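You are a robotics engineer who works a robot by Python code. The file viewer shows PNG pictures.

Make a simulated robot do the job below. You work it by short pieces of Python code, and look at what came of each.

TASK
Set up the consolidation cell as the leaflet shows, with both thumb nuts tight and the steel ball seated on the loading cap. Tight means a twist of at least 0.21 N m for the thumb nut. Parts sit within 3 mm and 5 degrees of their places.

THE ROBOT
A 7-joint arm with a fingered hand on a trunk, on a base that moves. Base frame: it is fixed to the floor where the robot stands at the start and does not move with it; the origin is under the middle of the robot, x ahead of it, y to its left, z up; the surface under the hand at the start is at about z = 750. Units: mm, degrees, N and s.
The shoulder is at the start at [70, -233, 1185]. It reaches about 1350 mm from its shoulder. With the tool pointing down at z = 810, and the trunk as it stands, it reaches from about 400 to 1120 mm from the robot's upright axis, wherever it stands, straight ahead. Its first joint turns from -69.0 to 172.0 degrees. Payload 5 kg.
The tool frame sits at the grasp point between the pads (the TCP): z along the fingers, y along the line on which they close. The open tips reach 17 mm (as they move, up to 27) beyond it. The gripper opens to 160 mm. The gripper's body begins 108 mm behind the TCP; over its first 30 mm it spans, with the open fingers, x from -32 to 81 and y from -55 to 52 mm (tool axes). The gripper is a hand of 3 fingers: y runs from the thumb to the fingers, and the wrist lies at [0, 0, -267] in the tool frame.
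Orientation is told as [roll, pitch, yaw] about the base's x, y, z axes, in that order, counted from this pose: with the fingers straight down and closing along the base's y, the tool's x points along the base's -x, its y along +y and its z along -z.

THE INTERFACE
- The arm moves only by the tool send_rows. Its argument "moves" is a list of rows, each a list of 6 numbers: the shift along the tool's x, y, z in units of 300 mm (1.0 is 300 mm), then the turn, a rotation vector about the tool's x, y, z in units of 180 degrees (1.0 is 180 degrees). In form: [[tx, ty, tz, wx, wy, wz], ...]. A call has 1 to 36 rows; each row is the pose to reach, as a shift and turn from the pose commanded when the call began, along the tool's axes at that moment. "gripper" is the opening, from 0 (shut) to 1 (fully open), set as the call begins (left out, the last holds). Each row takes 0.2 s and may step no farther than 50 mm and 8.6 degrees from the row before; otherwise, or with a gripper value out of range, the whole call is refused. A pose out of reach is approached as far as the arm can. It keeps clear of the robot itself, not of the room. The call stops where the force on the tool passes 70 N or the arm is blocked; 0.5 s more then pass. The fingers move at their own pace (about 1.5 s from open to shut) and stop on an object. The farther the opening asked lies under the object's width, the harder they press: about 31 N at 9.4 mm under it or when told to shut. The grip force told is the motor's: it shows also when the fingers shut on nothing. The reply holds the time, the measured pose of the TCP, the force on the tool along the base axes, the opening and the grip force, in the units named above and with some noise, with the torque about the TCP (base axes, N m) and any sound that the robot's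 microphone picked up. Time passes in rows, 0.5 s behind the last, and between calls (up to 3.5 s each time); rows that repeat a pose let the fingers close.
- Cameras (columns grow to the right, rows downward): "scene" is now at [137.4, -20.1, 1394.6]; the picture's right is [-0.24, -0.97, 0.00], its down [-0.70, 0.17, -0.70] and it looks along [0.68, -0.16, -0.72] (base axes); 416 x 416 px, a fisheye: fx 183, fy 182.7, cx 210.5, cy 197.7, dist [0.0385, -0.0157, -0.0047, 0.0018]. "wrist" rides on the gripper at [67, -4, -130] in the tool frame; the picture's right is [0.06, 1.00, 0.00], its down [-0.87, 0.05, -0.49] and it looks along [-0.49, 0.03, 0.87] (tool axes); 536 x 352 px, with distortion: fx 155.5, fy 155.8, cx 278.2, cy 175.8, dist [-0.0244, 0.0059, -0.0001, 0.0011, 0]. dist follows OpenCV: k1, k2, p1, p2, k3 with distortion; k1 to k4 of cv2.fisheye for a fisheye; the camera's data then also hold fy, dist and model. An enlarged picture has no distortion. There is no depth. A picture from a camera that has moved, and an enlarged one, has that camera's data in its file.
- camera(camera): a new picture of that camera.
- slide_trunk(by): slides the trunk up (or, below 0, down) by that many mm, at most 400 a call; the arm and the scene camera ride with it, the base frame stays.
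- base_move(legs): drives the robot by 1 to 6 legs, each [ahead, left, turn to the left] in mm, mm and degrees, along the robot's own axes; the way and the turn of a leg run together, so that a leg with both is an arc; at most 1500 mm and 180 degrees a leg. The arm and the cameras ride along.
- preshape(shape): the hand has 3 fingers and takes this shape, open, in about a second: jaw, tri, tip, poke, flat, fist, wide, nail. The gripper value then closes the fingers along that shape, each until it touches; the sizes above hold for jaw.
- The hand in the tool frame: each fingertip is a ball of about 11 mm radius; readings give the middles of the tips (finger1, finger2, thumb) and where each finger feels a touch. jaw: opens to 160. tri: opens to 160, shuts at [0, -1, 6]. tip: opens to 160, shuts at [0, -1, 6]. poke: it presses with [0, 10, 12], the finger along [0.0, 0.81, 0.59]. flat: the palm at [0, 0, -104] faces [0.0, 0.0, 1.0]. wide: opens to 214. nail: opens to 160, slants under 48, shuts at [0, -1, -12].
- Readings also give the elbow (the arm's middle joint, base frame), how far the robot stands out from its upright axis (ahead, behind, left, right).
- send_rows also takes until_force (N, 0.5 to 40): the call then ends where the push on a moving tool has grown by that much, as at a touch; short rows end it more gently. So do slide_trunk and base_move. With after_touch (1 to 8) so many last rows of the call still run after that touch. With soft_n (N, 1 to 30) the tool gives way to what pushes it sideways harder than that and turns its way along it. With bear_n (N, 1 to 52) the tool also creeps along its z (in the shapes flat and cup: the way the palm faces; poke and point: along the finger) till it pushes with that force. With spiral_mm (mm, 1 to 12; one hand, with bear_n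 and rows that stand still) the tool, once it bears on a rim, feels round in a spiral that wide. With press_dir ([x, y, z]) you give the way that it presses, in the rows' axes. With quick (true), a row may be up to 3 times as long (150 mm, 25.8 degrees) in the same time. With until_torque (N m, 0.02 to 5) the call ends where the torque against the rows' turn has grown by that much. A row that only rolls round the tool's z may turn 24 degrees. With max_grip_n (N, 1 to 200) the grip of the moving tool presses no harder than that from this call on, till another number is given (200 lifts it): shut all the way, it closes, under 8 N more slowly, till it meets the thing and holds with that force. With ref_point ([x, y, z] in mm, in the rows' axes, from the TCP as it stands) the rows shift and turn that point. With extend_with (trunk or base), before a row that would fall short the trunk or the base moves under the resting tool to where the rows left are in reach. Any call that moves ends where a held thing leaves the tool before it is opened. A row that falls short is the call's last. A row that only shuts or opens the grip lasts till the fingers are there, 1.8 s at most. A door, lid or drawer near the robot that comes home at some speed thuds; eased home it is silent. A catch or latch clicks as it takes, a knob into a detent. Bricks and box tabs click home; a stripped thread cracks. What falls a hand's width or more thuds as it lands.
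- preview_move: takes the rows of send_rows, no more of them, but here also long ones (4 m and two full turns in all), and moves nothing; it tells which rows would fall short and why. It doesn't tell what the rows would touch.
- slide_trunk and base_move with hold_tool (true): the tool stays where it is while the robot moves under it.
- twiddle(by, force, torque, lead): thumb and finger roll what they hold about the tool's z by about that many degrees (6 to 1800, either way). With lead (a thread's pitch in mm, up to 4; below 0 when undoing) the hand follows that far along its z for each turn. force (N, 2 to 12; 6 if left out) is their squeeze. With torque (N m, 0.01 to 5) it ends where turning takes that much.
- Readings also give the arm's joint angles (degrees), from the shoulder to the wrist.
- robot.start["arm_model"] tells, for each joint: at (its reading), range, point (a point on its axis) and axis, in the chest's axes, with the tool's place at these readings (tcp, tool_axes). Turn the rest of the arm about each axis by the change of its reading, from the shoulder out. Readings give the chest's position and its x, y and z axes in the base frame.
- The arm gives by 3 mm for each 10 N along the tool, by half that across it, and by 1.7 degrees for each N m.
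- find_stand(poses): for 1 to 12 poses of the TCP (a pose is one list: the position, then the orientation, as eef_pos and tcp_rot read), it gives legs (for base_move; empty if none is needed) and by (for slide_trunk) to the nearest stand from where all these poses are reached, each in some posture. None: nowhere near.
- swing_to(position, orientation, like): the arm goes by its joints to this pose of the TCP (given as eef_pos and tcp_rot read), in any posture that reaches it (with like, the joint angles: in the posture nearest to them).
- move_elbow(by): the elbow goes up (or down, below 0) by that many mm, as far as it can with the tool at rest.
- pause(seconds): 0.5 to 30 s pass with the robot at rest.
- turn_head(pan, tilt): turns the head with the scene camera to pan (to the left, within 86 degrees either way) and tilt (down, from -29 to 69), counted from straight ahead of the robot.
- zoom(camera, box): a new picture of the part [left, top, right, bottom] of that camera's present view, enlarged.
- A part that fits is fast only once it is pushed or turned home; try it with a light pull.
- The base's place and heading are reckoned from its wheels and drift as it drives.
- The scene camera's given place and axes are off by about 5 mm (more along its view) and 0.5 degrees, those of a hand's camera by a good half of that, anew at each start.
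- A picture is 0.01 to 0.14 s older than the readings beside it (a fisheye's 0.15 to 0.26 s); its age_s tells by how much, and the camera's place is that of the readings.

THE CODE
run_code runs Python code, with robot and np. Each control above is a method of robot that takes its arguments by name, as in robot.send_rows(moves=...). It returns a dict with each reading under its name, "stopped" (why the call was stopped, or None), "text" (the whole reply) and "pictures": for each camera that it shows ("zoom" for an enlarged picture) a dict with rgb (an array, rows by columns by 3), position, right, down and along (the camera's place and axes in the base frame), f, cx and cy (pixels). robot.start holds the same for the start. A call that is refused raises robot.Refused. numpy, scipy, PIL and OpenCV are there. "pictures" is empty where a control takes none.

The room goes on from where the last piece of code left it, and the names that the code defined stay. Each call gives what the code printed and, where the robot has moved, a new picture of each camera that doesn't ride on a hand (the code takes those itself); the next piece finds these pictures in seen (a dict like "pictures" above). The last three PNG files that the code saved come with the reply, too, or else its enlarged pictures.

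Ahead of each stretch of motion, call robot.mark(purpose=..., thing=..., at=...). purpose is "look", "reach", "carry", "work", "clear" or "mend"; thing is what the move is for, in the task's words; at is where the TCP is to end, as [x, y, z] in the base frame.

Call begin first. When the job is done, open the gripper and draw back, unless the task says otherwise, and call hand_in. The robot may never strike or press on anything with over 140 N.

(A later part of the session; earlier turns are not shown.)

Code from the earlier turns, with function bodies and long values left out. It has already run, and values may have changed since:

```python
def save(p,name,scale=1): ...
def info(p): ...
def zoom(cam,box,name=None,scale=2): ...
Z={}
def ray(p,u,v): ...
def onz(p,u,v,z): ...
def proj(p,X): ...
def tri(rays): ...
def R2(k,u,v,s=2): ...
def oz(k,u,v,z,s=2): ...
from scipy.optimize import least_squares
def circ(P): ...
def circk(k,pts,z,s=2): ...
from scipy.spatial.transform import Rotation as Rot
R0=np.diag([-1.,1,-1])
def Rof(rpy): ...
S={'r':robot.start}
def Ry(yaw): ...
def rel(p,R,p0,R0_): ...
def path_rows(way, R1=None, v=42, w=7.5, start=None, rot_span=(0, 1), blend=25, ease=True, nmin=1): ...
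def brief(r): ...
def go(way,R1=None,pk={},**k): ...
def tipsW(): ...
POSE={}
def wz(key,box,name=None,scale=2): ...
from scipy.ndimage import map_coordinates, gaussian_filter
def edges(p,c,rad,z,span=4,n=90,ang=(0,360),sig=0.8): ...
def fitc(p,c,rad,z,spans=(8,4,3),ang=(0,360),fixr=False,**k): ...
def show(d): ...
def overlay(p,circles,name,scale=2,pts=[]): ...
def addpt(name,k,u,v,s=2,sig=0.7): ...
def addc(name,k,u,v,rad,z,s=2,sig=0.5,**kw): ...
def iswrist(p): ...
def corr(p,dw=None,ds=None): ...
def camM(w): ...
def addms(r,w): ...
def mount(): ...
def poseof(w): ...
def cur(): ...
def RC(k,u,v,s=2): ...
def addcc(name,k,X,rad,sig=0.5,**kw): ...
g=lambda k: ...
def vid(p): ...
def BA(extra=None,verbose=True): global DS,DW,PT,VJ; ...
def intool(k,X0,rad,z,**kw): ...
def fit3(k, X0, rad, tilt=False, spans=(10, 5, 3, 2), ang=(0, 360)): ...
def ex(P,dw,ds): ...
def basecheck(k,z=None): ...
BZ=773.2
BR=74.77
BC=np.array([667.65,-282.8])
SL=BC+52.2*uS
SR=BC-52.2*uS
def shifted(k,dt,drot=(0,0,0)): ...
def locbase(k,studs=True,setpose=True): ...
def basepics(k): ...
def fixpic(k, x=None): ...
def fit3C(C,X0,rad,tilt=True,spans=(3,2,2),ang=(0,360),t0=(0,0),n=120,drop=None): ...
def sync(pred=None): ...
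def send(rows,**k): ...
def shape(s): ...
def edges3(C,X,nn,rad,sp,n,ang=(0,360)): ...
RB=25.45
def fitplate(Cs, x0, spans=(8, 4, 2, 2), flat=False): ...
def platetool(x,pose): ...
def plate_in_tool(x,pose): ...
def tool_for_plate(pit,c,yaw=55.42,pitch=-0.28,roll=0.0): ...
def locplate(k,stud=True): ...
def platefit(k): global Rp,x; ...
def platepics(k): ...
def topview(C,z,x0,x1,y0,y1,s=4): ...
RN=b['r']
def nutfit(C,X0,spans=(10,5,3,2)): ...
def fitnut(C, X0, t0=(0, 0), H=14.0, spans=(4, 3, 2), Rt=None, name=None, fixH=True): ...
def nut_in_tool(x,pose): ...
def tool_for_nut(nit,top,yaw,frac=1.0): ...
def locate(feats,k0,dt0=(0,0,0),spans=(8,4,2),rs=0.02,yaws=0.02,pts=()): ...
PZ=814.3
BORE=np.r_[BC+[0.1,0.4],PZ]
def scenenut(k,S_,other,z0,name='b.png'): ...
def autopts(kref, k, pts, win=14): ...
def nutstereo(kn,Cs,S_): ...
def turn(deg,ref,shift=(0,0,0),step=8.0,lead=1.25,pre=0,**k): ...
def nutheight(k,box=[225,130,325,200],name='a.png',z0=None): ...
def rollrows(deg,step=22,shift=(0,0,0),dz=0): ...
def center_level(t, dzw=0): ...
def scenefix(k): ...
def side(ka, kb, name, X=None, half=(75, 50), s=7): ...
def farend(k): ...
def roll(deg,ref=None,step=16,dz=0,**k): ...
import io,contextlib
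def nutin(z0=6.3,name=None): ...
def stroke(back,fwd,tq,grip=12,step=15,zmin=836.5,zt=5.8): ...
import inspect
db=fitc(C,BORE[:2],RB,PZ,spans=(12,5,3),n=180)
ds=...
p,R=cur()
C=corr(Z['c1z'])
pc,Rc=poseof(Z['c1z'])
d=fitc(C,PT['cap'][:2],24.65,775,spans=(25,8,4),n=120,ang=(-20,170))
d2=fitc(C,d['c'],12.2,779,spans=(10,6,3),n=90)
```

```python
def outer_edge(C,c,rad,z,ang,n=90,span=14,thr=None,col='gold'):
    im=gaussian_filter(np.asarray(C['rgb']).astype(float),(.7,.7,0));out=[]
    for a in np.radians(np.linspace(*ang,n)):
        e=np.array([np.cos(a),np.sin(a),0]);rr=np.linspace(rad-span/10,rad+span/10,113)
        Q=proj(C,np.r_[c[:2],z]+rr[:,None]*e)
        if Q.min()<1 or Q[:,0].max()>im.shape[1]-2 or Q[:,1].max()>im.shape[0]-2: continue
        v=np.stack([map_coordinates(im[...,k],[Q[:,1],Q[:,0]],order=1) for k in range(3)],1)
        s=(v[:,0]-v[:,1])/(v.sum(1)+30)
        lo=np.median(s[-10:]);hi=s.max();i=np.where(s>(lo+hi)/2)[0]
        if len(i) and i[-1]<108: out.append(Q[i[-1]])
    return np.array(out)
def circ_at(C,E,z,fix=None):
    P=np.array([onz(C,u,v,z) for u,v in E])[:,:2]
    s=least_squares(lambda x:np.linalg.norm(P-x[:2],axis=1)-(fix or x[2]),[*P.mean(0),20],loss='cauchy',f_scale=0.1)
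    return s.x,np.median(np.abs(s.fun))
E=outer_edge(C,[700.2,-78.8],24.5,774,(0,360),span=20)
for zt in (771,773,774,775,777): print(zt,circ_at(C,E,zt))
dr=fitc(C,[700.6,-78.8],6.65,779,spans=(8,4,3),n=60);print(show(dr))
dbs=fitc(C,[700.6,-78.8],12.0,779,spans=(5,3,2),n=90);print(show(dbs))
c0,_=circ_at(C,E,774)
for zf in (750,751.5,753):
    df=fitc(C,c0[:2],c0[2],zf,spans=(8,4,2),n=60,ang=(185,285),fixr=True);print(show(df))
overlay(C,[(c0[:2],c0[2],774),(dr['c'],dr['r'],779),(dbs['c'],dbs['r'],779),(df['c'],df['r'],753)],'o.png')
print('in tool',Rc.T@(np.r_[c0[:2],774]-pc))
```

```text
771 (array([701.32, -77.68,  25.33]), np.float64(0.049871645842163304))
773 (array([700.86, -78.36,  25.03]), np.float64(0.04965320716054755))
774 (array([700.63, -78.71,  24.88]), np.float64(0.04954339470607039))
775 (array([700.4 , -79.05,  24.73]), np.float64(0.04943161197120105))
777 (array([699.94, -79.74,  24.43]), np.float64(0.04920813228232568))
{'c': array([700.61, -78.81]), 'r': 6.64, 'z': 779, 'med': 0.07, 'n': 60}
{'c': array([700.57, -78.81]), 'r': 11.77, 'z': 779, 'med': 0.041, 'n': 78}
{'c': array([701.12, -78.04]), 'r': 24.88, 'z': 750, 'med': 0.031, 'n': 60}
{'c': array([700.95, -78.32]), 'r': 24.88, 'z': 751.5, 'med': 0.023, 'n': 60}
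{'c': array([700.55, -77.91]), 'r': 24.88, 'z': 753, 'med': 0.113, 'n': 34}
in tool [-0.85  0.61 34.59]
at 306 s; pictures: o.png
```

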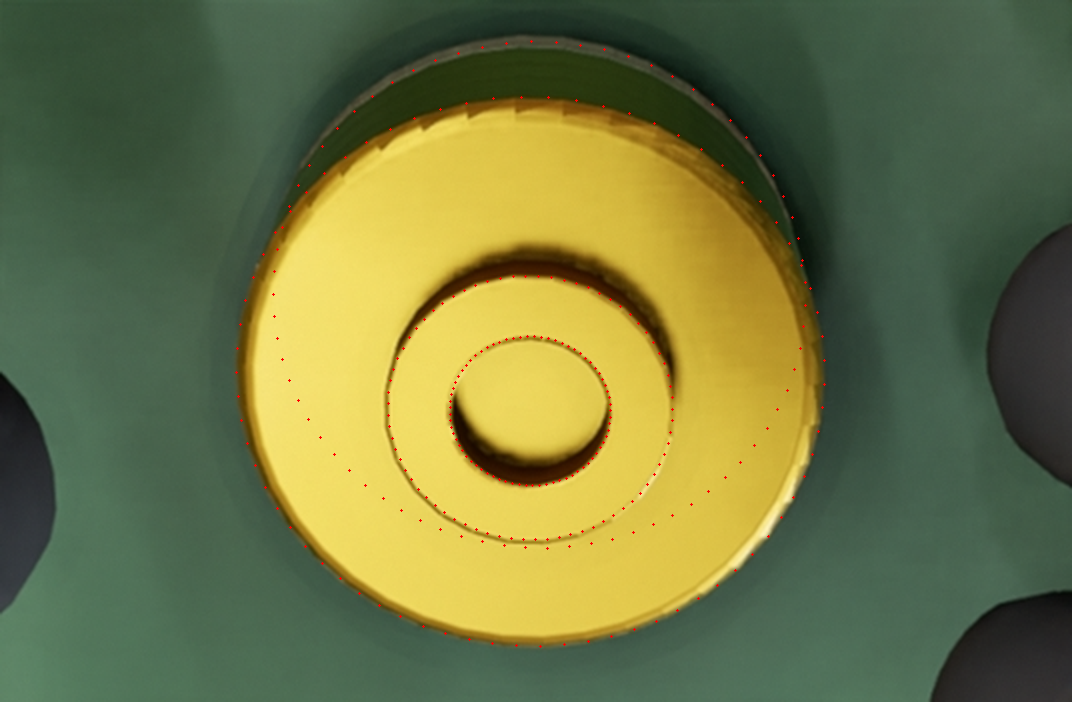

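```python
p,R=cur()
capw=p+R@(Rc.T@(np.r_[c0[:2],774]-pc))
tgt=capw-Ry(55.4)@np.array([0,1.1,4.3]);print(tgt)
robot.mark(purpose='reach',thing='loading cap',at=tgt.round(1).tolist())
go([tgt],Ry(55.4),pk=dict(v=10))
wz('c2z',[245,130,305,200],'c2.png')
C=corr(Z['c2z']);pc2,Rc2=poseof(Z['c2z'])
zz=(pc2+Rc2@[0,1.1,4.3])
E=outer_edge(C,zz,24.7,zz[2],(0,360),span=35)
for dz in (-2,0,2):
    x,m=circ_at(C,E,zz[2]+dz);print(x,m,Rc2.T@(np.r_[x[:2],zz[2]+dz]-pc2))
```

```text
[702.19 -79.89 777.71]
{'time_s': 307.0, 'stopped': None, 'eef_pos': [702.7, -81.3, 778.4], 'tcp_rot': [-0.1, 0.0, 55.4], 'contact_force': [-0.5, 0.5, -0.9], 'moment': [0.01, -0.02, 0.02], 'width': 66.5, 'grasp_force': 0.1, 'fingertips': [[15.0, 44.0, 6.1], [-14.6, 44.4, 5.7], [0.4, -44.9, 5.1]], 'joint angles': [108.0, 25.7, -119.3, 110.4, -64.7, 7.7, 26.9]}
   > joints allow a turn about the tool's z of: [150.0, -200.0]
  pose [702.52 -80.54 778.16] [-0.09 -0.04 55.35]
[702.77 -78.75  25.4 ] 0.06605209899058373 [-1.44  0.89  6.3 ]
[702.19 -79.59  25.03] 0.06593823357443185 [-0.43  0.88  4.3 ]
[701.62 -80.42  24.66] 0.06582318168282342 [0.59 0.88 2.3 ]
at 307 s; pictures: scene, c2.png
```

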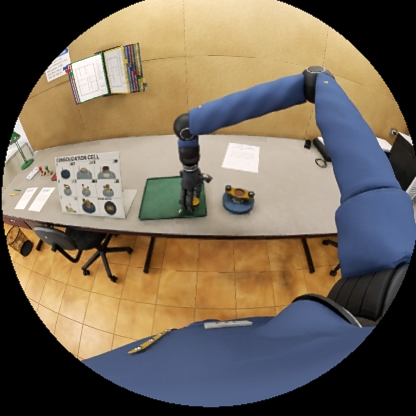

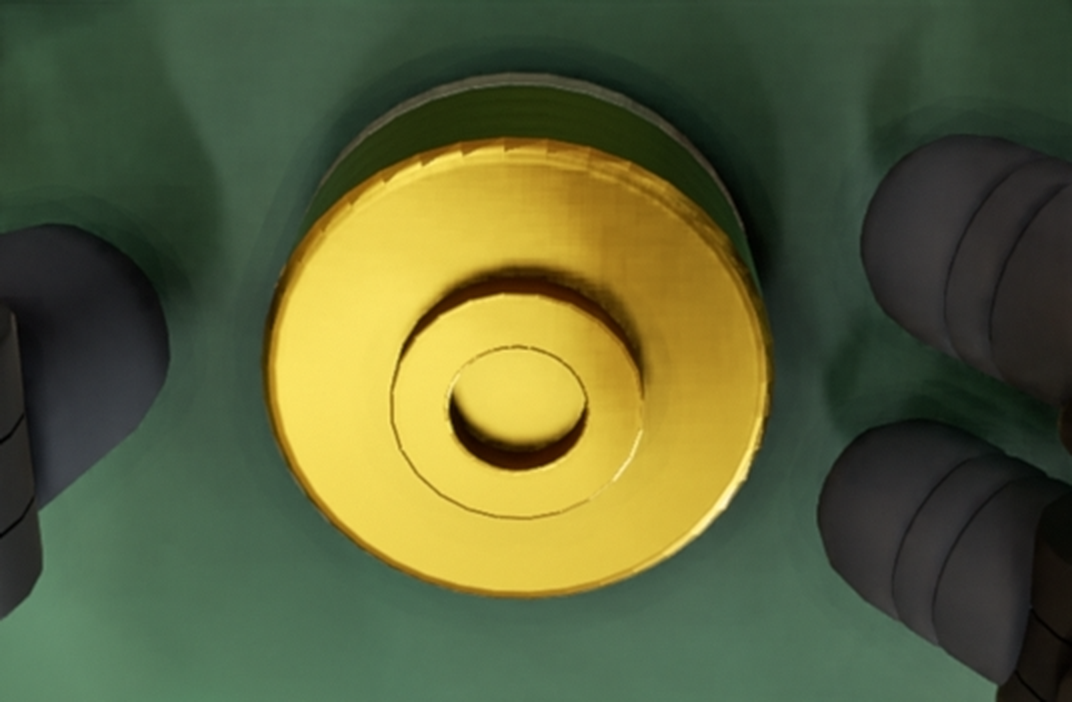

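```python
robot.mark(purpose='reach',thing='loading cap',at=cur()[0].round(1).tolist())
send([[0]*6],gripper=0.0,max_grip_n=22)
wz('c3z',[245,130,305,200],'c3.png')
def capin(k,rad=24.85):
    C=corr(Z[k]);p,R=poseof(Z[k]);zz=p+R@[0,1.1,4.3]
    with contextlib.redirect_stdout(io.StringIO()):
        xb,Eb=fit3C(C,p+R@[0,1.1,-0.7],11.85,tilt=False,spans=(16,8,4,3))
    E=outer_edge(C,xb[:2],rad,zz[2],(0,360),span=25)
    for dz in (-2,0,2):
        x,m=circ_at(C,E,zz[2]+dz);print(x,round(m,3),R.T@(np.r_[x[:2],zz[2]+dz]-p))
    print('boss',R.T@(xb[:3]-p))
capin('c2z');capin('c3z')
```

```text
{'time_s': 308.5, 'stopped': None, 'eef_pos': [701.8, -81.2, 779.0], 'tcp_rot': [-0.1, -0.1, 55.4], 'contact_force': [-0.8, -0.9, 0.0], 'moment': [0.03, 0.01, 0.0], 'width': 41.8, 'grasp_force': 22.0, 'fingertips': [[15.9, 30.6, 6.9], [-14.9, 31.0, 7.9], [0.4, -33.4, 5.0]], 'joint angles': [108.0, 25.7, -119.3, 110.4, -64.7, 7.7, 27.0]}
   > mean force: [-0.26, 0.0, -0.03]
   > touch: [[12.3, 21.6, 7.4], [-10.6, 22.1, 7.0], [0.2, -24.2, 5.0]]
   > joints allow a turn about the tool's z of: [150.0, -200.0]
  pose [702.22 -80.19 778.46] [-0.03 -0.11 55.41]
[702.75 -78.76  25.42] 0.066 [-1.44  0.91  6.3 ]
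[702.17 -79.59  25.05] 0.065 [-0.43  0.91  4.3 ]
[701.59 -80.43  24.68] 0.064 [0.58 0.91 2.3 ]
boss [-0.29  0.92 -0.78]
[702.9  -78.02  25.39] 0.063 [-0.99 -0.01  6.3 ]
[702.32 -78.84  25.02] 0.062 [0.02 0.   4.3 ]
[701.74 -79.67  24.64] 0.061 [1.03 0.01 2.3 ]
boss [-0.08  0.04 -0.33]
at 308 s; pictures: scene, c3.png
```

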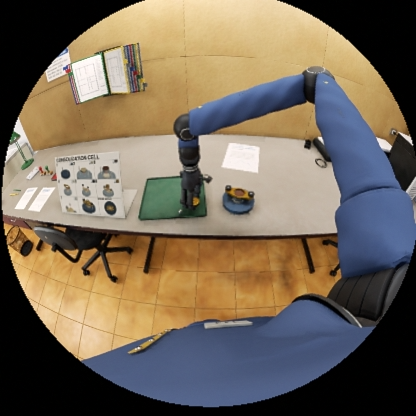

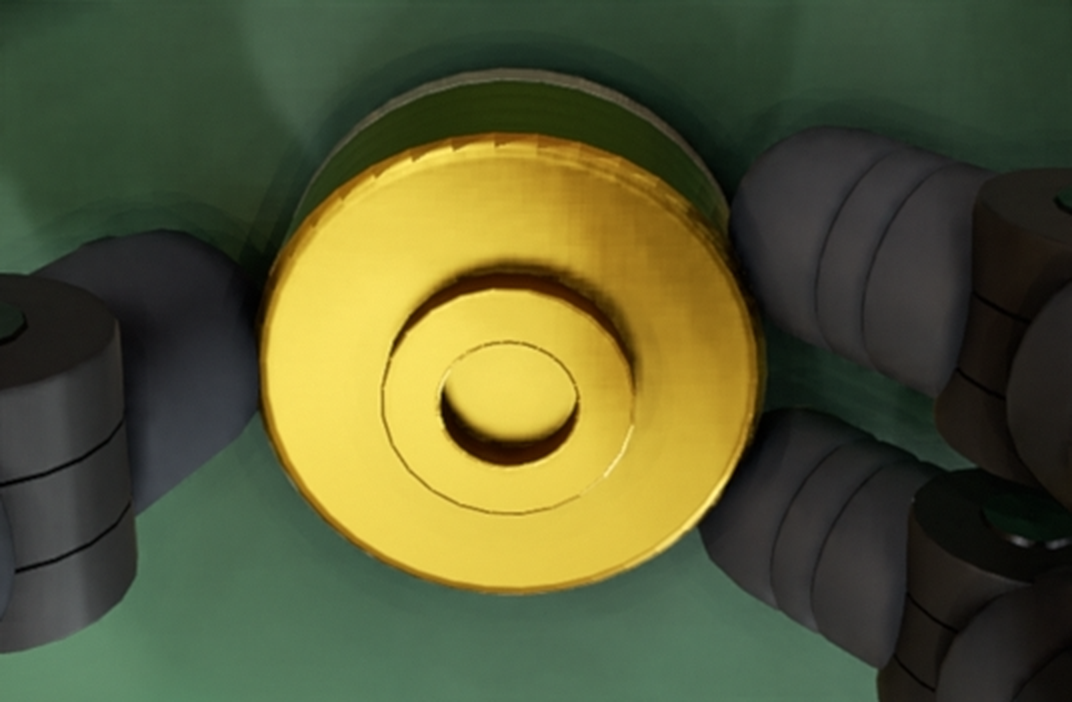

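```python
p,R=cur()
hov=np.array([667.9,-282.4,848.0])
robot.mark(purpose='carry',thing='loading cap',at=hov.tolist())
go([p+[0,0,22]],pk=dict(v=9))
wz('c4z',[245,130,305,200],'c4.png');capin('c4z')
r=S['r']
if r['width']>39 and r['grasp_force']>15:
    p,R=cur()
    go([[p[0],p[1]-12,878],[668.5,-278,880],hov],Ry(55.4),pk=dict(v=30,blend=40))
    wz('c5',[180,60,370,260],'c5.png');wz('c5z',[245,115,305,200],'c5z.png');capin('c5z')
```

```text
{'time_s': 309.7, 'stopped': None, 'eef_pos': [702.6, -79.3, 799.4], 'tcp_rot': [-0.1, -0.1, 55.4], 'contact_force': [-0.3, 0.8, -2.8], 'moment': [0.01, -0.02, 0.0], 'width': 39.9, 'grasp_force': 22.4, 'fingertips': [[14.8, 30.3, 6.9], [-14.5, 30.4, 6.8], [0.4, -31.6, 4.9]], 'joint angles': [109.3, 26.0, -118.3, 110.9, -65.8, 9.1, 27.2]}
   > touch: [[12.1, 23.0, 5.5], [-12.0, 22.4, 5.6], [0.4, -22.9, 5.0]]
   > joints allow a turn about the tool's z of: [150.0, -200.0]
  pose [702.3  -79.67 799.78] [-0.04 -0.1  55.41]
[702.27 -78.09  25.58] 0.1 [-1.27  0.65  6.3 ]
[701.7  -78.93  25.21] 0.099 [-0.26  0.66  4.3 ]
[701.12 -79.76  24.83] 0.098 [0.75 0.66 2.3 ]
boss [ 0.31  0.63 -1.33]
{'time_s': 312.7, 'stopped': None, 'eef_pos': [669.0, -281.2, 847.2], 'tcp_rot': [-0.1, -0.1, 55.4], 'contact_force': [-0.3, 0.0, -3.5], 'moment': [0.04, -0.01, -0.01], 'width': 40.1, 'grasp_force': 22.2, 'fingertips': [[14.8, 30.3, 6.9], [-14.5, 30.4, 6.8], [0.4, -31.6, 4.9]], 'joint angles': [118.0, 46.3, -123.8, 118.7, -69.9, 10.3, 13.2]}
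   > touch: [[11.3, 22.5, 6.1], [-12.1, 22.5, 6.3], [-0.2, -22.8, 5.0]]
   > joints allow a turn about the tool's z of: [160.0, -180.0]
  pose [ 668.83 -281.15  847.44] [-0.05 -0.11 55.38]
[ 669.72 -278.73   25.7 ] 0.497 [-0.99  0.54  6.3 ]
[ 668.5  -278.55   25.9 ] 0.382 [-0.44  1.64  4.3 ]
[ 668.57 -280.39   24.95] 0.482 [1.02 0.54 2.3 ]
boss [ 0.15  0.63 -0.93]
at 313 s; pictures: scene, c4.png, c5.png, c5z.png
```

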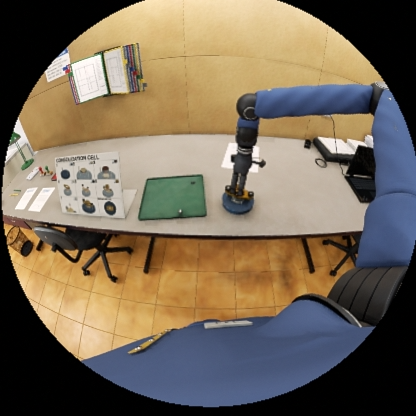

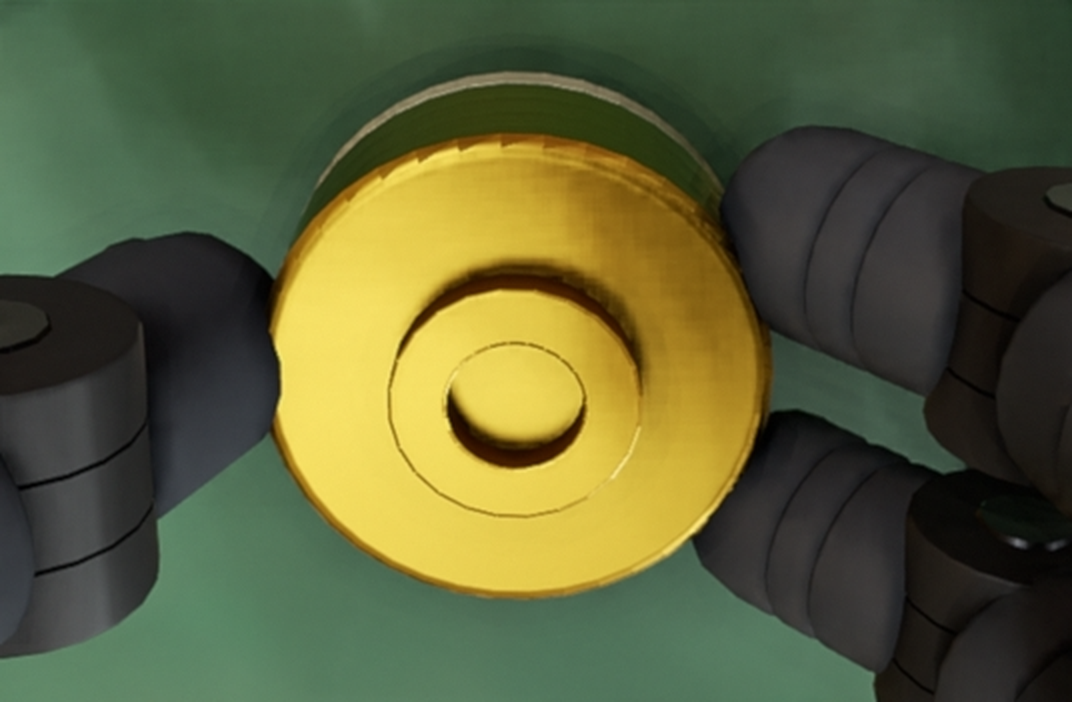

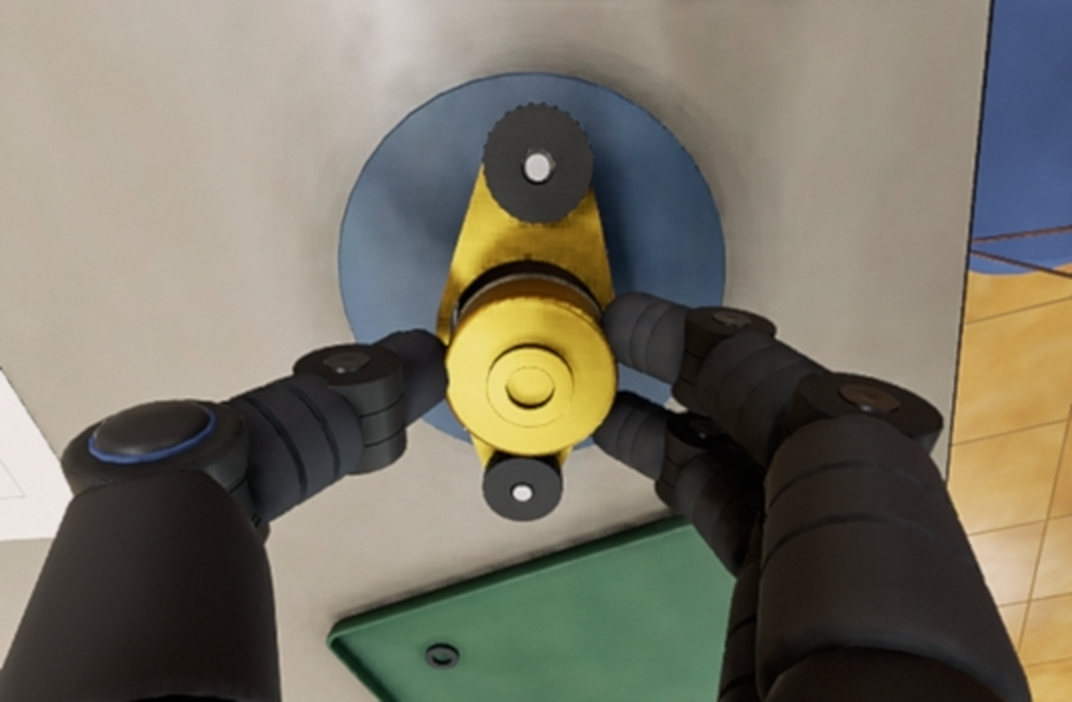

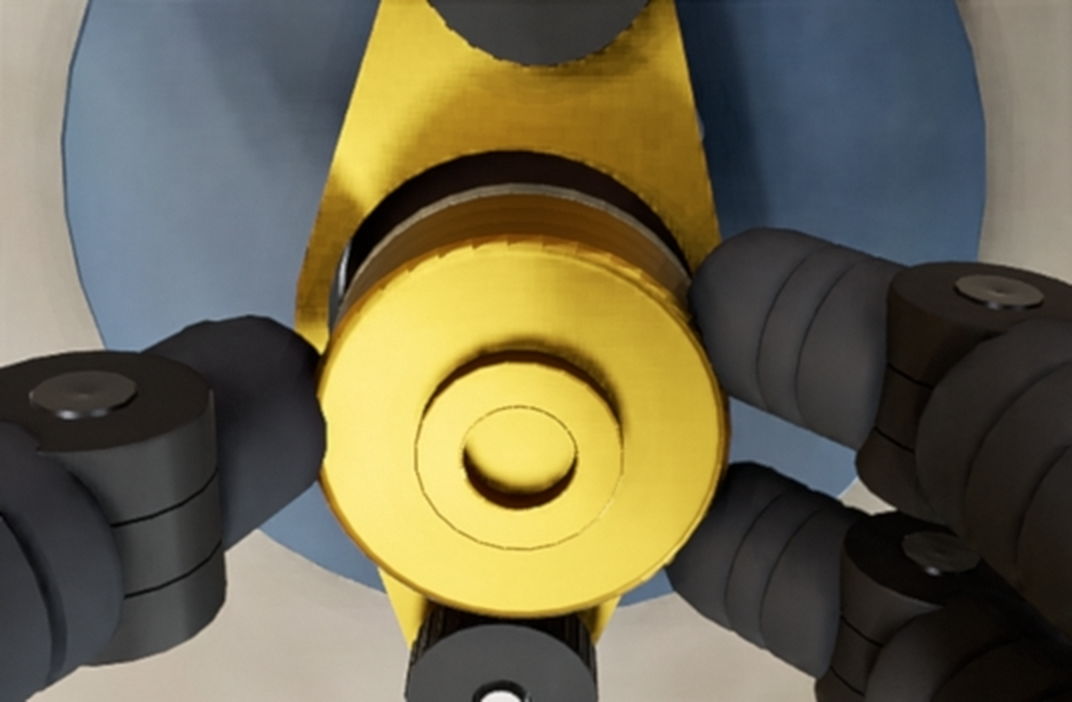

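```python
wz('c5y',[250,122,300,165],None)
NZ=829.5
feats=[('c5',np.array(BC),BR,BZ,60,1.0,(150,300)),('c5z',np.array(BC),BR,BZ,40,1.0,(125,190)),('c5z',np.array(BC),BR,BZ,40,1.0,(280,345))]
pL,RL=locate(feats,'c5y',spans=(8,4,2))
print(poseof(Z['c5y'])[0],cur()[0],BORE,PZ)
C=fixpic('c5y')
for zz in (PZ-1,PZ,PZ+1):
    db=fitc(C,BORE[:2],RB,zz,spans=(12,6,3),n=70,ang=(180,290));print('bore',show(db))
db=fitc(C,BORE[:2],RB,PZ,spans=(12,6,3),n=70,ang=(180,290),fixr=True);print('bore',show(db))
# foot of the cap, in the same way in the tray picture (standing) and now
for k in ('c3z','c4z','c5z','c5y'):
    Ck=corr(Z[k]);pk_,Rk=poseof(Z[k])
    zf=(pk_+Rk@[0,0.5,25.0])
    df=fitc(Ck,zf[:2],24.9,zf[2],spans=(8,4,2),n=60,ang=(190,280),fixr=True);print(k,'foot',show(df),Rk.T@(np.r_[df['c'],zf[2]]-pk_))
zf=pL+RL@[0,0.5,25.0]
df=fitc(C,zf[:2],24.9,zf[2],spans=(8,4,2),n=60,ang=(190,280),fixr=True);print('foot',show(df))
overlay(C,[(db['c'],RB,PZ),(df['c'],24.9,zf[2])],'o.png')
C2=fixpic('c5');
dn=fitc(C2,SR,RN,NZ,spans=(5,3,2),n=60);print('nutR',show(dn),SR)
dn=fitc(C2,SL,RN,NZ,spans=(5,3,2),n=60,ang=(-40,150));print('nutL',show(dn),SL)
```

```text
locate dt [-1.08 -1.04 -0.52] drot [-0.  0.  0.] TCP [ 668.51 -280.9   846.59] [-0.01 -0.11 55.37] [(58, 0.0, 0.07), (27, 0.01, 0.09), (27, -0.02, 0.09)] []
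[ 669.59 -279.86  847.11] [ 668.83 -281.15  847.44] [ 667.75 -282.4   814.3 ] 814.3
bore {'c': array([ 668.63, -282.18]), 'r': 25.49, 'z': 813.3, 'med': 0.019, 'n': 70}
bore {'c': array([ 668.39, -282.52]), 'r': 25.34, 'z': 814.3, 'med': 0.019, 'n': 70}
bore {'c': array([ 668.15, -282.85]), 'r': 25.18, 'z': 815.3, 'med': 0.019, 'n': 70}
bore {'c': array([ 668.47, -282.41]), 'r': 25.45, 'z': 814.3, 'med': 0.024, 'n': 70}
c3z foot {'c': array([702.07, -77.75]), 'r': 24.9, 'z': np.float64(753.216583522545), 'med': 0.122, 'n': 33} [-0.71  0.82 25.  ]
c4z foot {'c': array([702.46, -77.95]), 'r': 24.9, 'z': np.float64(774.4910541626762), 'med': 0.032, 'n': 60} [-1.48  0.58 25.  ]
c5z foot {'c': array([ 669.35, -279.3 ]), 'r': 24.9, 'z': np.float64(822.1133914271861), 'med': 0.023, 'n': 60} [-0.27  0.51 25.  ]
c5y foot {'c': array([ 669.33, -279.14]), 'r': 24.9, 'z': np.float64(822.1133914271861), 'med': 0.018, 'n': 60} [-0.39  0.62 25.  ]
foot {'c': array([ 668.24, -280.19]), 'r': 24.9, 'z': np.float64(821.5866035850702), 'med': 0.018, 'n': 60}
nutR {'c': array([ 638.08, -325.72]), 'r': 13.88, 'z': 829.5, 'med': 0.094, 'n': 60} [ 638.02 -325.78]
nutL {'c': array([ 696.88, -240.42]), 'r': 13.75, 'z': 829.5, 'med': 0.027, 'n': 60} [ 697.28 -239.82]
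at 313 s; pictures: o.png
```

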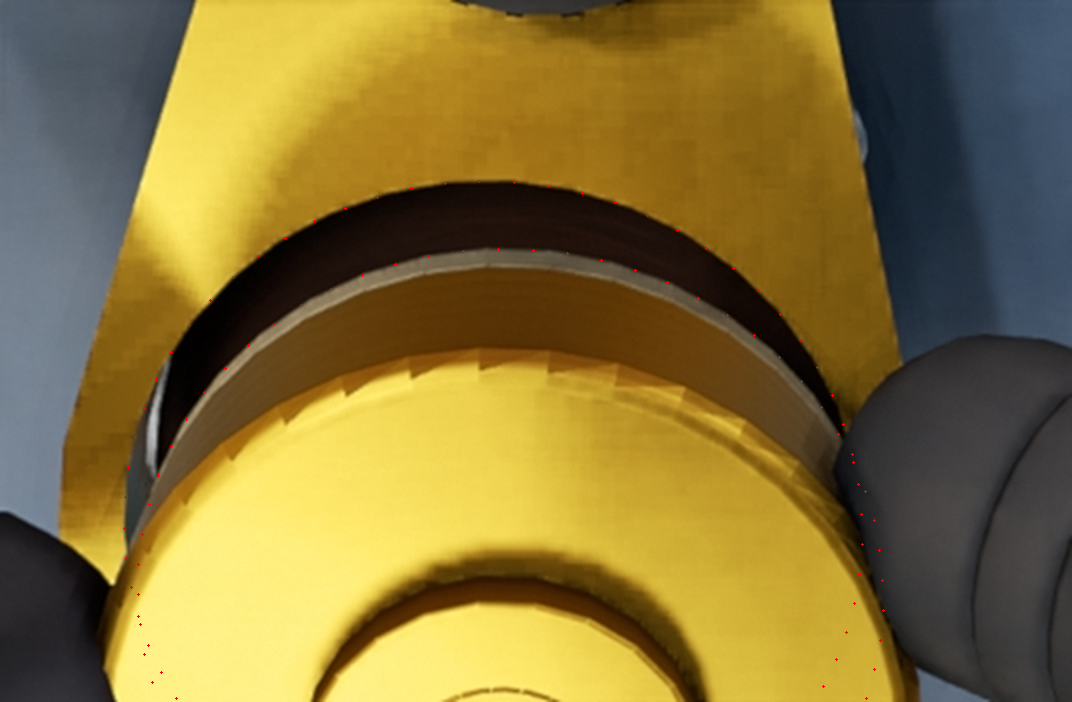

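```python
def capbore(k,name=None):
    wz(k,[180,60,370,260]);wz(k+'z',[245,115,305,200]);wz(k+'y',[250,122,300,165])
    feats=[(k,np.array(BC),BR,BZ,60,1.0,(150,300)),(k+'z',np.array(BC),BR,BZ,40,1.0,(125,190)),(k+'z',np.array(BC),BR,BZ,40,1.0,(280,345)),(k,np.array(SR[:2]),RN,NZ,40,1.0,(0,360))]
    pL,RL=locate(feats,k+'y',spans=(8,4,2))
    C=fixpic(k+'y')
    db=fitc(C,[668.4,-282.5],RB,PZ,spans=(4,3,2),n=70,ang=(180,290),fixr=True);print('bore',show(db))
    Cz=fixpic(k+'z')
    with contextlib.redirect_stdout(io.StringIO()):
        xb,Eb=fit3C(Cz,pL+RL@[0.1,0.6,-1],11.85,tilt=False,spans=(12,6,4,3))
    print('boss',xb[:3],'in tool',RL.T@(xb[:3]-pL))
    foot=pL+RL@[-0.15,0.6,25.0];print('foot',foot,'to bore',db['c']-foot[:2])
    if name: overlay(C,[(db['c'],RB,PZ),(foot[:2],24.9,foot[2])],name)
    return foot,db['c']
p,R=cur()
tgt=p+[0.25,-2.0,-5.0]
robot.mark(purpose='carry',thing='loading cap',at=[668.7,-283.0,829])
go([tgt],pk=dict(v=2.5))
foot,bc_=capbore('c6','o.png')
```

```text
{'time_s': 313.6, 'stopped': None, 'eef_pos': [668.7, -284.0, 840.7], 'tcp_rot': [-0.1, -0.1, 55.4], 'contact_force': [-0.5, 0.5, -4.3], 'moment': [0.02, 0.03, 0.01], 'width': 40.1, 'grasp_force': 22.0, 'fingertips': [[14.8, 30.3, 6.9], [-14.5, 30.4, 6.8], [0.4, -31.6, 4.9]], 'joint angles': [117.5, 46.6, -124.0, 118.6, -69.7, 9.8, 12.9]}
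   > touch: [[11.3, 23.4, 6.3], [-12.0, 22.7, 6.3], [-0.5, -22.9, 5.6]]
   > joints allow a turn about the tool's z of: [160.0, -180.0]
  pose [ 668.69 -283.71  841.66] [-0.07 -0.08 55.38]
 locate dt [ 0.08  0.23 -1.29] drot [0.01 0.   0.  ] TCP [ 668.37 -283.73  840.57] [-0.03 -0.07 55.37] [(56, 0.01, 0.06), (29, -0.01, 0.08), (28, -0.03, 0.09), (39, 0.08, 0.12)] []
bore {'c': array([ 668.27, -282.22]), 'r': 25.45, 'z': 814.3, 'med': 0.066, 'n': 65}
boss [ 667.85 -283.35  841.22] in tool [-0.02  0.64 -0.65]
foot [ 667.99 -283.24  815.57] to bore [0.28 1.02]
at 314 s; pictures: scene, o.png
```

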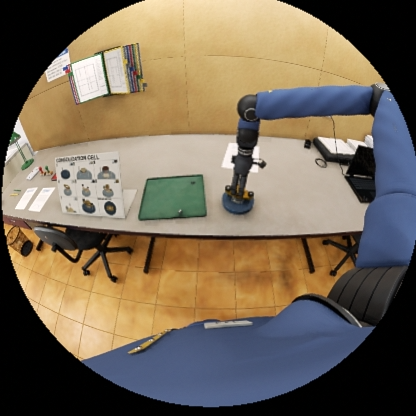

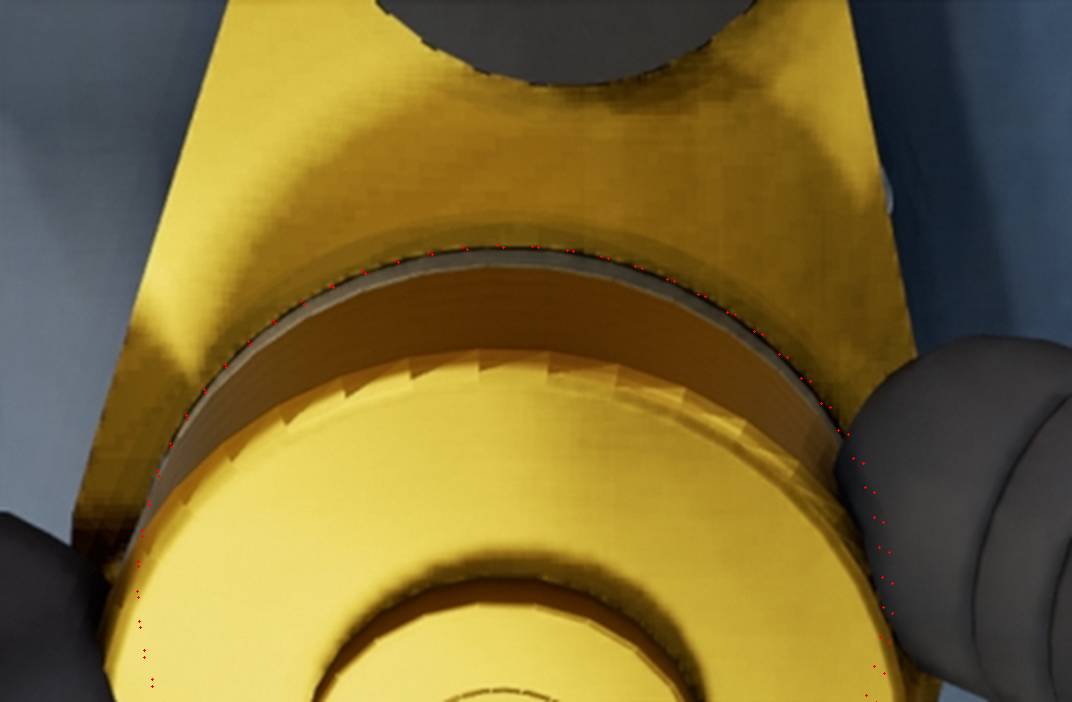

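```python
p,R=cur()
d=np.array([0.35,0.7,0])
rows=[list(R.T@(d*f+[0,0,-z])/300)+[0,0,0] for f,z in [(1,0.2),(1,0.8),(1,2),(1,3.5),(1,5.5),(1,7.5),(1,9),(1,10.2),(1,11.2),(1,12.2),(1,13.2),(1,14.2),(1,15.2)]]
send(rows,until_force=3)
foot,bc_=capbore('c7','o.png');save(Z['c7z'],'c7z.png',2)
```

```text
{'time_s': 315.5, 'stopped': "stopped in row 7: the force on the tool changed by as much as was asked; the commanded pose now lies on the row's line, as far along as the tool got", 'eef_pos': [670.1, -284.5, 839.6], 'tcp_rot': [0.0, -0.1, 55.4], 'contact_force': [-1.4, 2.4, -4.5], 'moment': [0.06, 0.01, -0.02], 'width': 40.1, 'grasp_force': 22.3, 'fingertips': [[14.8, 30.3, 6.9], [-14.5, 30.4, 6.8], [-0.1, -31.9, 4.1]], 'joint angles': [117.2, 46.6, -123.9, 118.4, -69.6, 9.6, 12.7]}
   > touch: [[11.3, 22.2, 6.0], [-11.7, 23.0, 5.2], [-0.1, -23.3, 5.0]]
   > joints allow a turn about the tool's z of: [160.0, -180.0]
   > stopped in row 7: the force on the tool changed by as much as was asked; the commanded pose now lies on the row's line, as far along as the tool got
  pose [ 669.59 -284.08  839.29] [ 0.06 -0.13 55.42]
 locate dt [ 0.22 -0.31 -1.36] drot [-0.02 -0.01 -0.01] TCP [ 669.33 -284.01  837.61] [ 0.1  -0.16 55.43] [(58, 0.0, 0.06), (26, 0.01, 0.09), (28, -0.06, 0.09), (38, 0.01, 0.1)] []
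bore {'c': array([ 668.51, -282.66]), 'r': 25.45, 'z': 814.3, 'med': 0.031, 'n': 65}
boss [ 668.48 -283.56  838.49] in tool [ 0.11  0.95 -0.87]
foot [ 668.92 -283.46  812.62] to bore [-0.42  0.8 ]
at 316 s; pictures: scene, o.png, c7z.png
```

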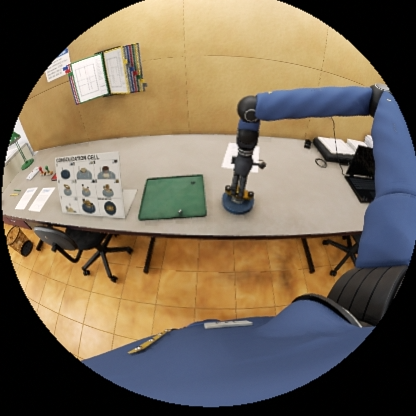

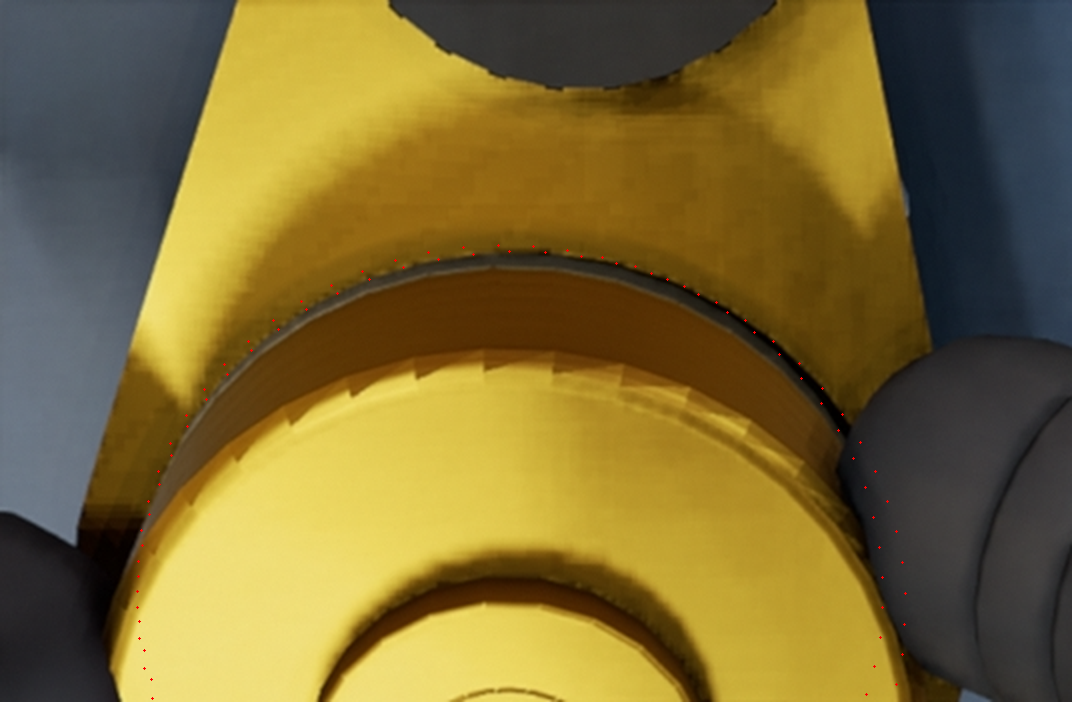

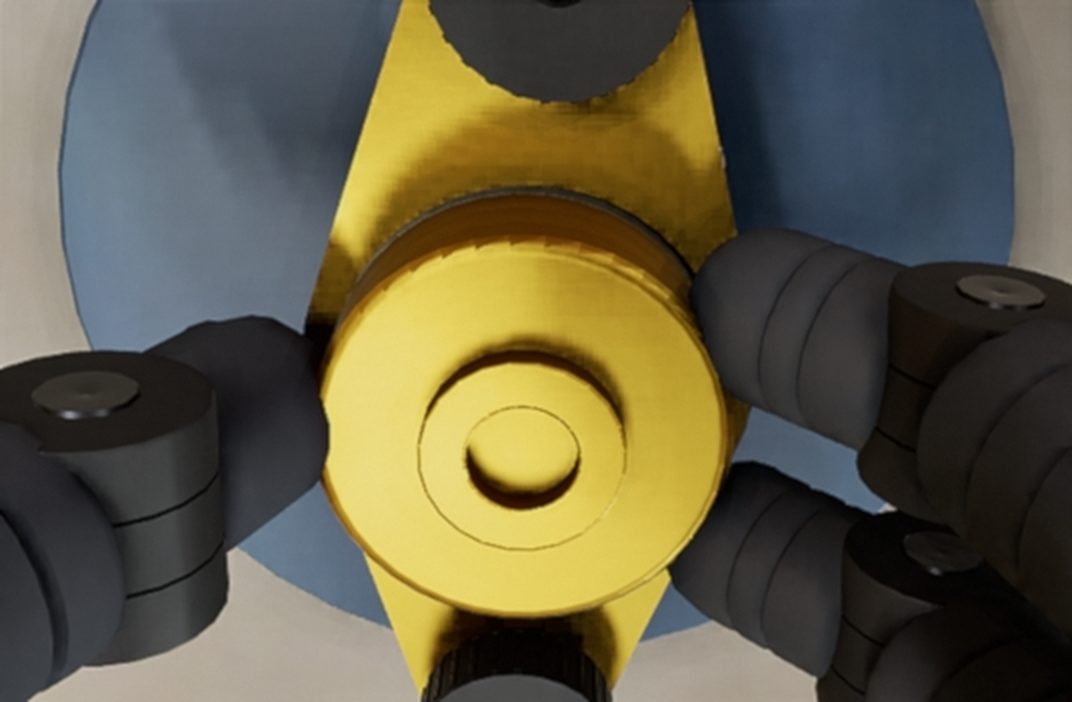

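```python
p,R=cur()
d=np.array([-0.55,0.95,0])
rows=[list(R.T@(d*f+[0,0,-z])/300)+[0,0,0] for f,z in [(0.6,0.7),(1,2),(1,3.5),(1,5),(1,6.3),(1,7.5),(1,8.6),(1,9.6),(1,10.6),(1,11.6),(1,12.6),(1,13.6)]]
send(rows,until_force=5)
foot,bc_=capbore('c8','o.png');save(Z['c8z'],'c8z.png',2)
zz=zoom('scene',[216,178,258,222],'sc.png')
```

```text
{'time_s': 317.1, 'stopped': "stopped in row 6: the force on the tool changed by as much as was asked; the commanded pose now lies on the row's line, as far along as the tool got", 'eef_pos': [669.9, -283.3, 836.6], 'tcp_rot': [0.2, 0.0, 55.3], 'contact_force': [0.8, 0.6, -1.2], 'moment': [0.0, 0.06, 0.0], 'width': 39.9, 'grasp_force': 21.9, 'fingertips': [[15.0, 29.9, 6.1], [-14.5, 30.4, 6.8], [-0.1, -31.9, 4.1]], 'joint angles': [116.8, 46.4, -123.8, 118.2, -69.6, 9.4, 12.8]}
   > touch: [[11.2, 24.8, 7.7], [-11.9, 22.7, 5.8], [1.4, -22.6, 5.2]]
   > joints allow a turn about the tool's z of: [160.0, -180.0]
   > stopped in row 6: the force on the tool changed by as much as was asked; the commanded pose now lies on the row's line, as far along as the tool got
  pose [ 669.71 -282.95  835.91] [ 0.16 -0.01 55.39]
 locate dt [ 0.21  0.19 -0.73] drot [-0.01 -0.01 -0.01] TCP [ 669.77 -282.44  834.49] [ 0.11 -0.02 55.47] [(56, -0.0, 0.08), (29, 0.05, 0.07), (26, -0.03, 0.09), (40, 0.03, 0.1)] []
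bore {'c': array([ 668.39, -282.41]), 'r': 25.45, 'z': 814.3, 'med': 0.022, 'n': 69}
boss [ 669.2  -281.74  834.96] in tool [-0.25  0.87 -0.47]
foot [ 669.33 -281.94  809.49] to bore [-0.94 -0.47]
at 317 s; pictures: scene, o.png, c8z.png, sc.png
```

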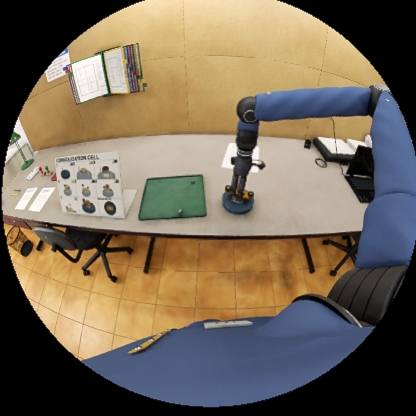

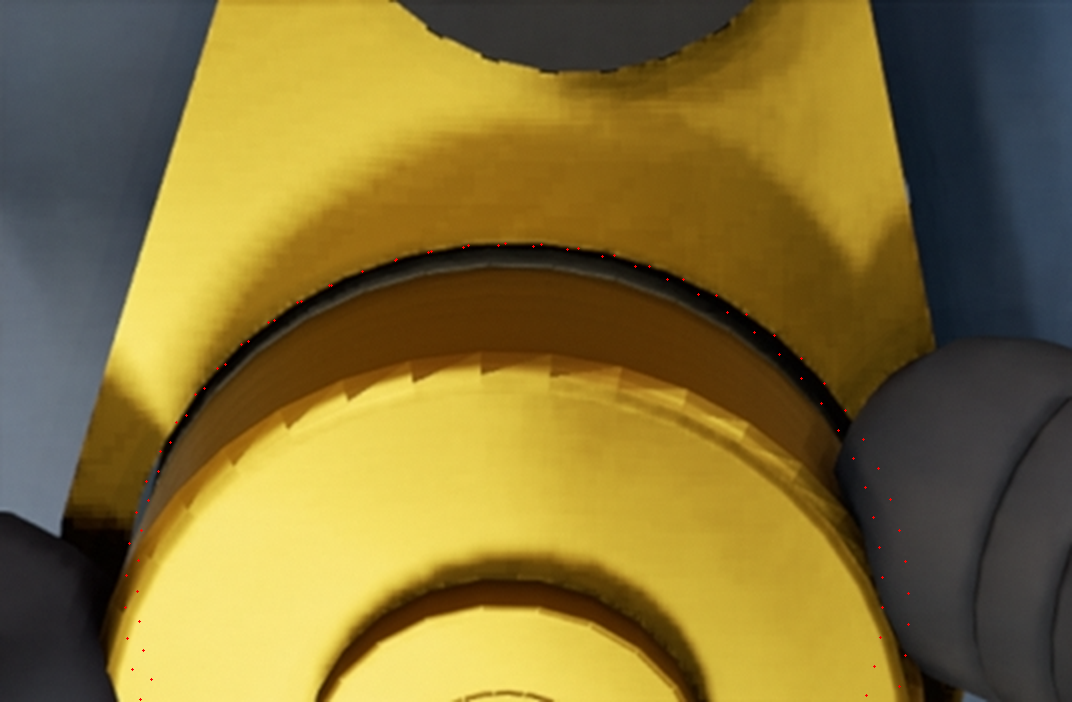

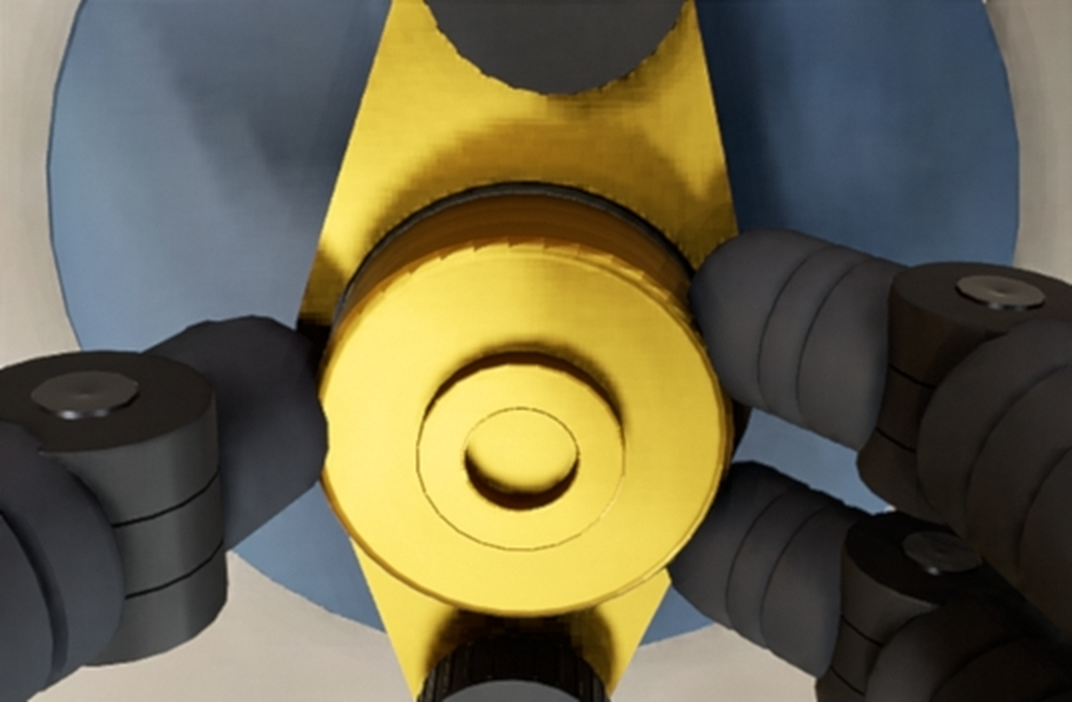

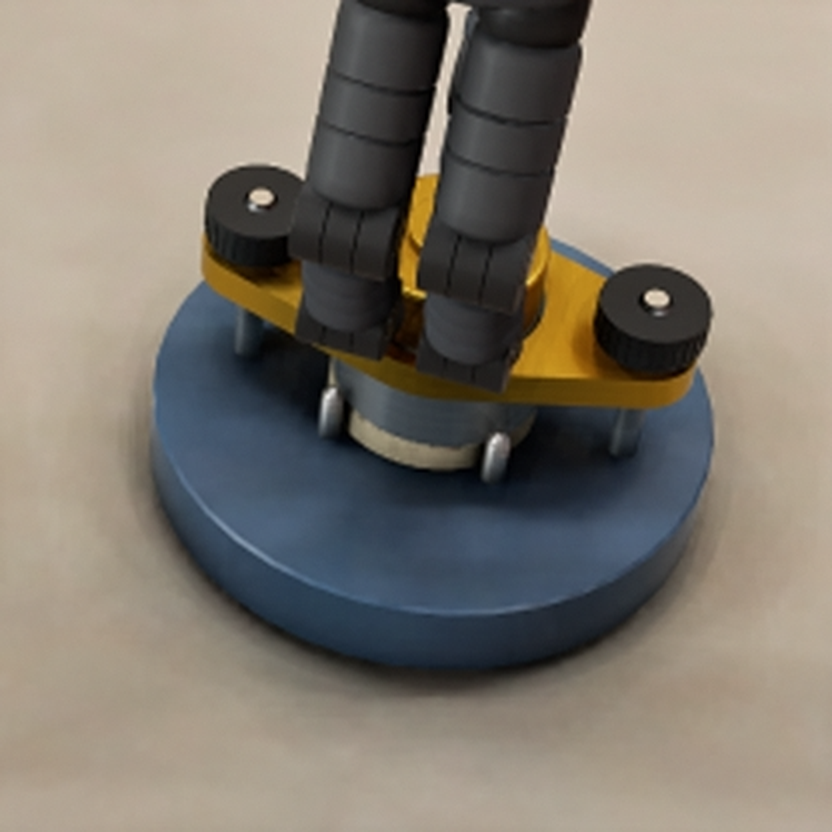

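```python
robot.mark(purpose='carry',thing='loading cap',at=cur()[0].round(1).tolist())
send([[0]*6]*3,max_grip_n=2)
def bossfix(k,z0=None,name=None):
    wz(k,[180,60,370,260]);wz(k+'z',[245,115,305,200])
    feats=[(k,np.array(BC),BR,BZ,60,1.0,(150,300)),(k+'z',np.array(BC),BR,BZ,40,1.0,(125,190)),(k+'z',np.array(BC),BR,BZ,40,1.0,(280,345)),(k,np.array(SR[:2]),RN,NZ,40,1.0,(0,360))]
    pL,RL=locate(feats,k+'z',spans=(8,4,2));Cz=fixpic(k+'z')
    xb,Eb=fit3C(Cz,[668.5,-282.3,z0 or 830],11.85,tilt=False,spans=(14,8,4,3))
    print('in tool',RL.T@(xb[:3]-pL))
    if name: overlay(Cz,[(xb[:2],11.85,xb[2])],name)
    return xb
xb=bossfix('c9',831,'o.png')
```

```text
{'time_s': 318.2, 'stopped': None, 'eef_pos': [670.0, -283.2, 836.7], 'tcp_rot': [0.1, 0.0, 55.3], 'contact_force': [-0.1, 0.0, -0.8], 'moment': [-0.01, 0.06, 0.01], 'width': 41.2, 'grasp_force': 2.6, 'fingertips': [[15.0, 29.9, 6.1], [-15.0, 31.6, 6.9], [-0.2, -33.5, 5.0]], 'joint angles': [116.8, 46.4, -123.8, 118.2, -69.5, 9.4, 12.8]}
   > mean force: [0.22, -0.83, -0.77]
   > touch: [[10.8, 24.7, 11.8], [-10.4, 22.4, 5.6], [-0.1, -23.6, 4.7]]
   > joints allow a turn about the tool's z of: [160.0, -180.0]
  pose [ 669.79 -282.88  835.96] [ 0.09 -0.03 55.4 ]
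 locate dt [ 0.18  0.15 -0.73] drot [-0.   -0.01 -0.01] TCP [ 669.87 -282.35  834.55] [ 0.06 -0.06 55.49] [(58, -0.01, 0.07), (25, 0.04, 0.09), (25, -0.05, 0.08), (40, 0.03, 0.13)] []
  centre [ 670.42 -280.75  832.45] normal tilt xy [0. 0.] med 0.064 113
in tool [-1.63  0.45  2.1 ]
at 318 s; pictures: scene, o.png
```

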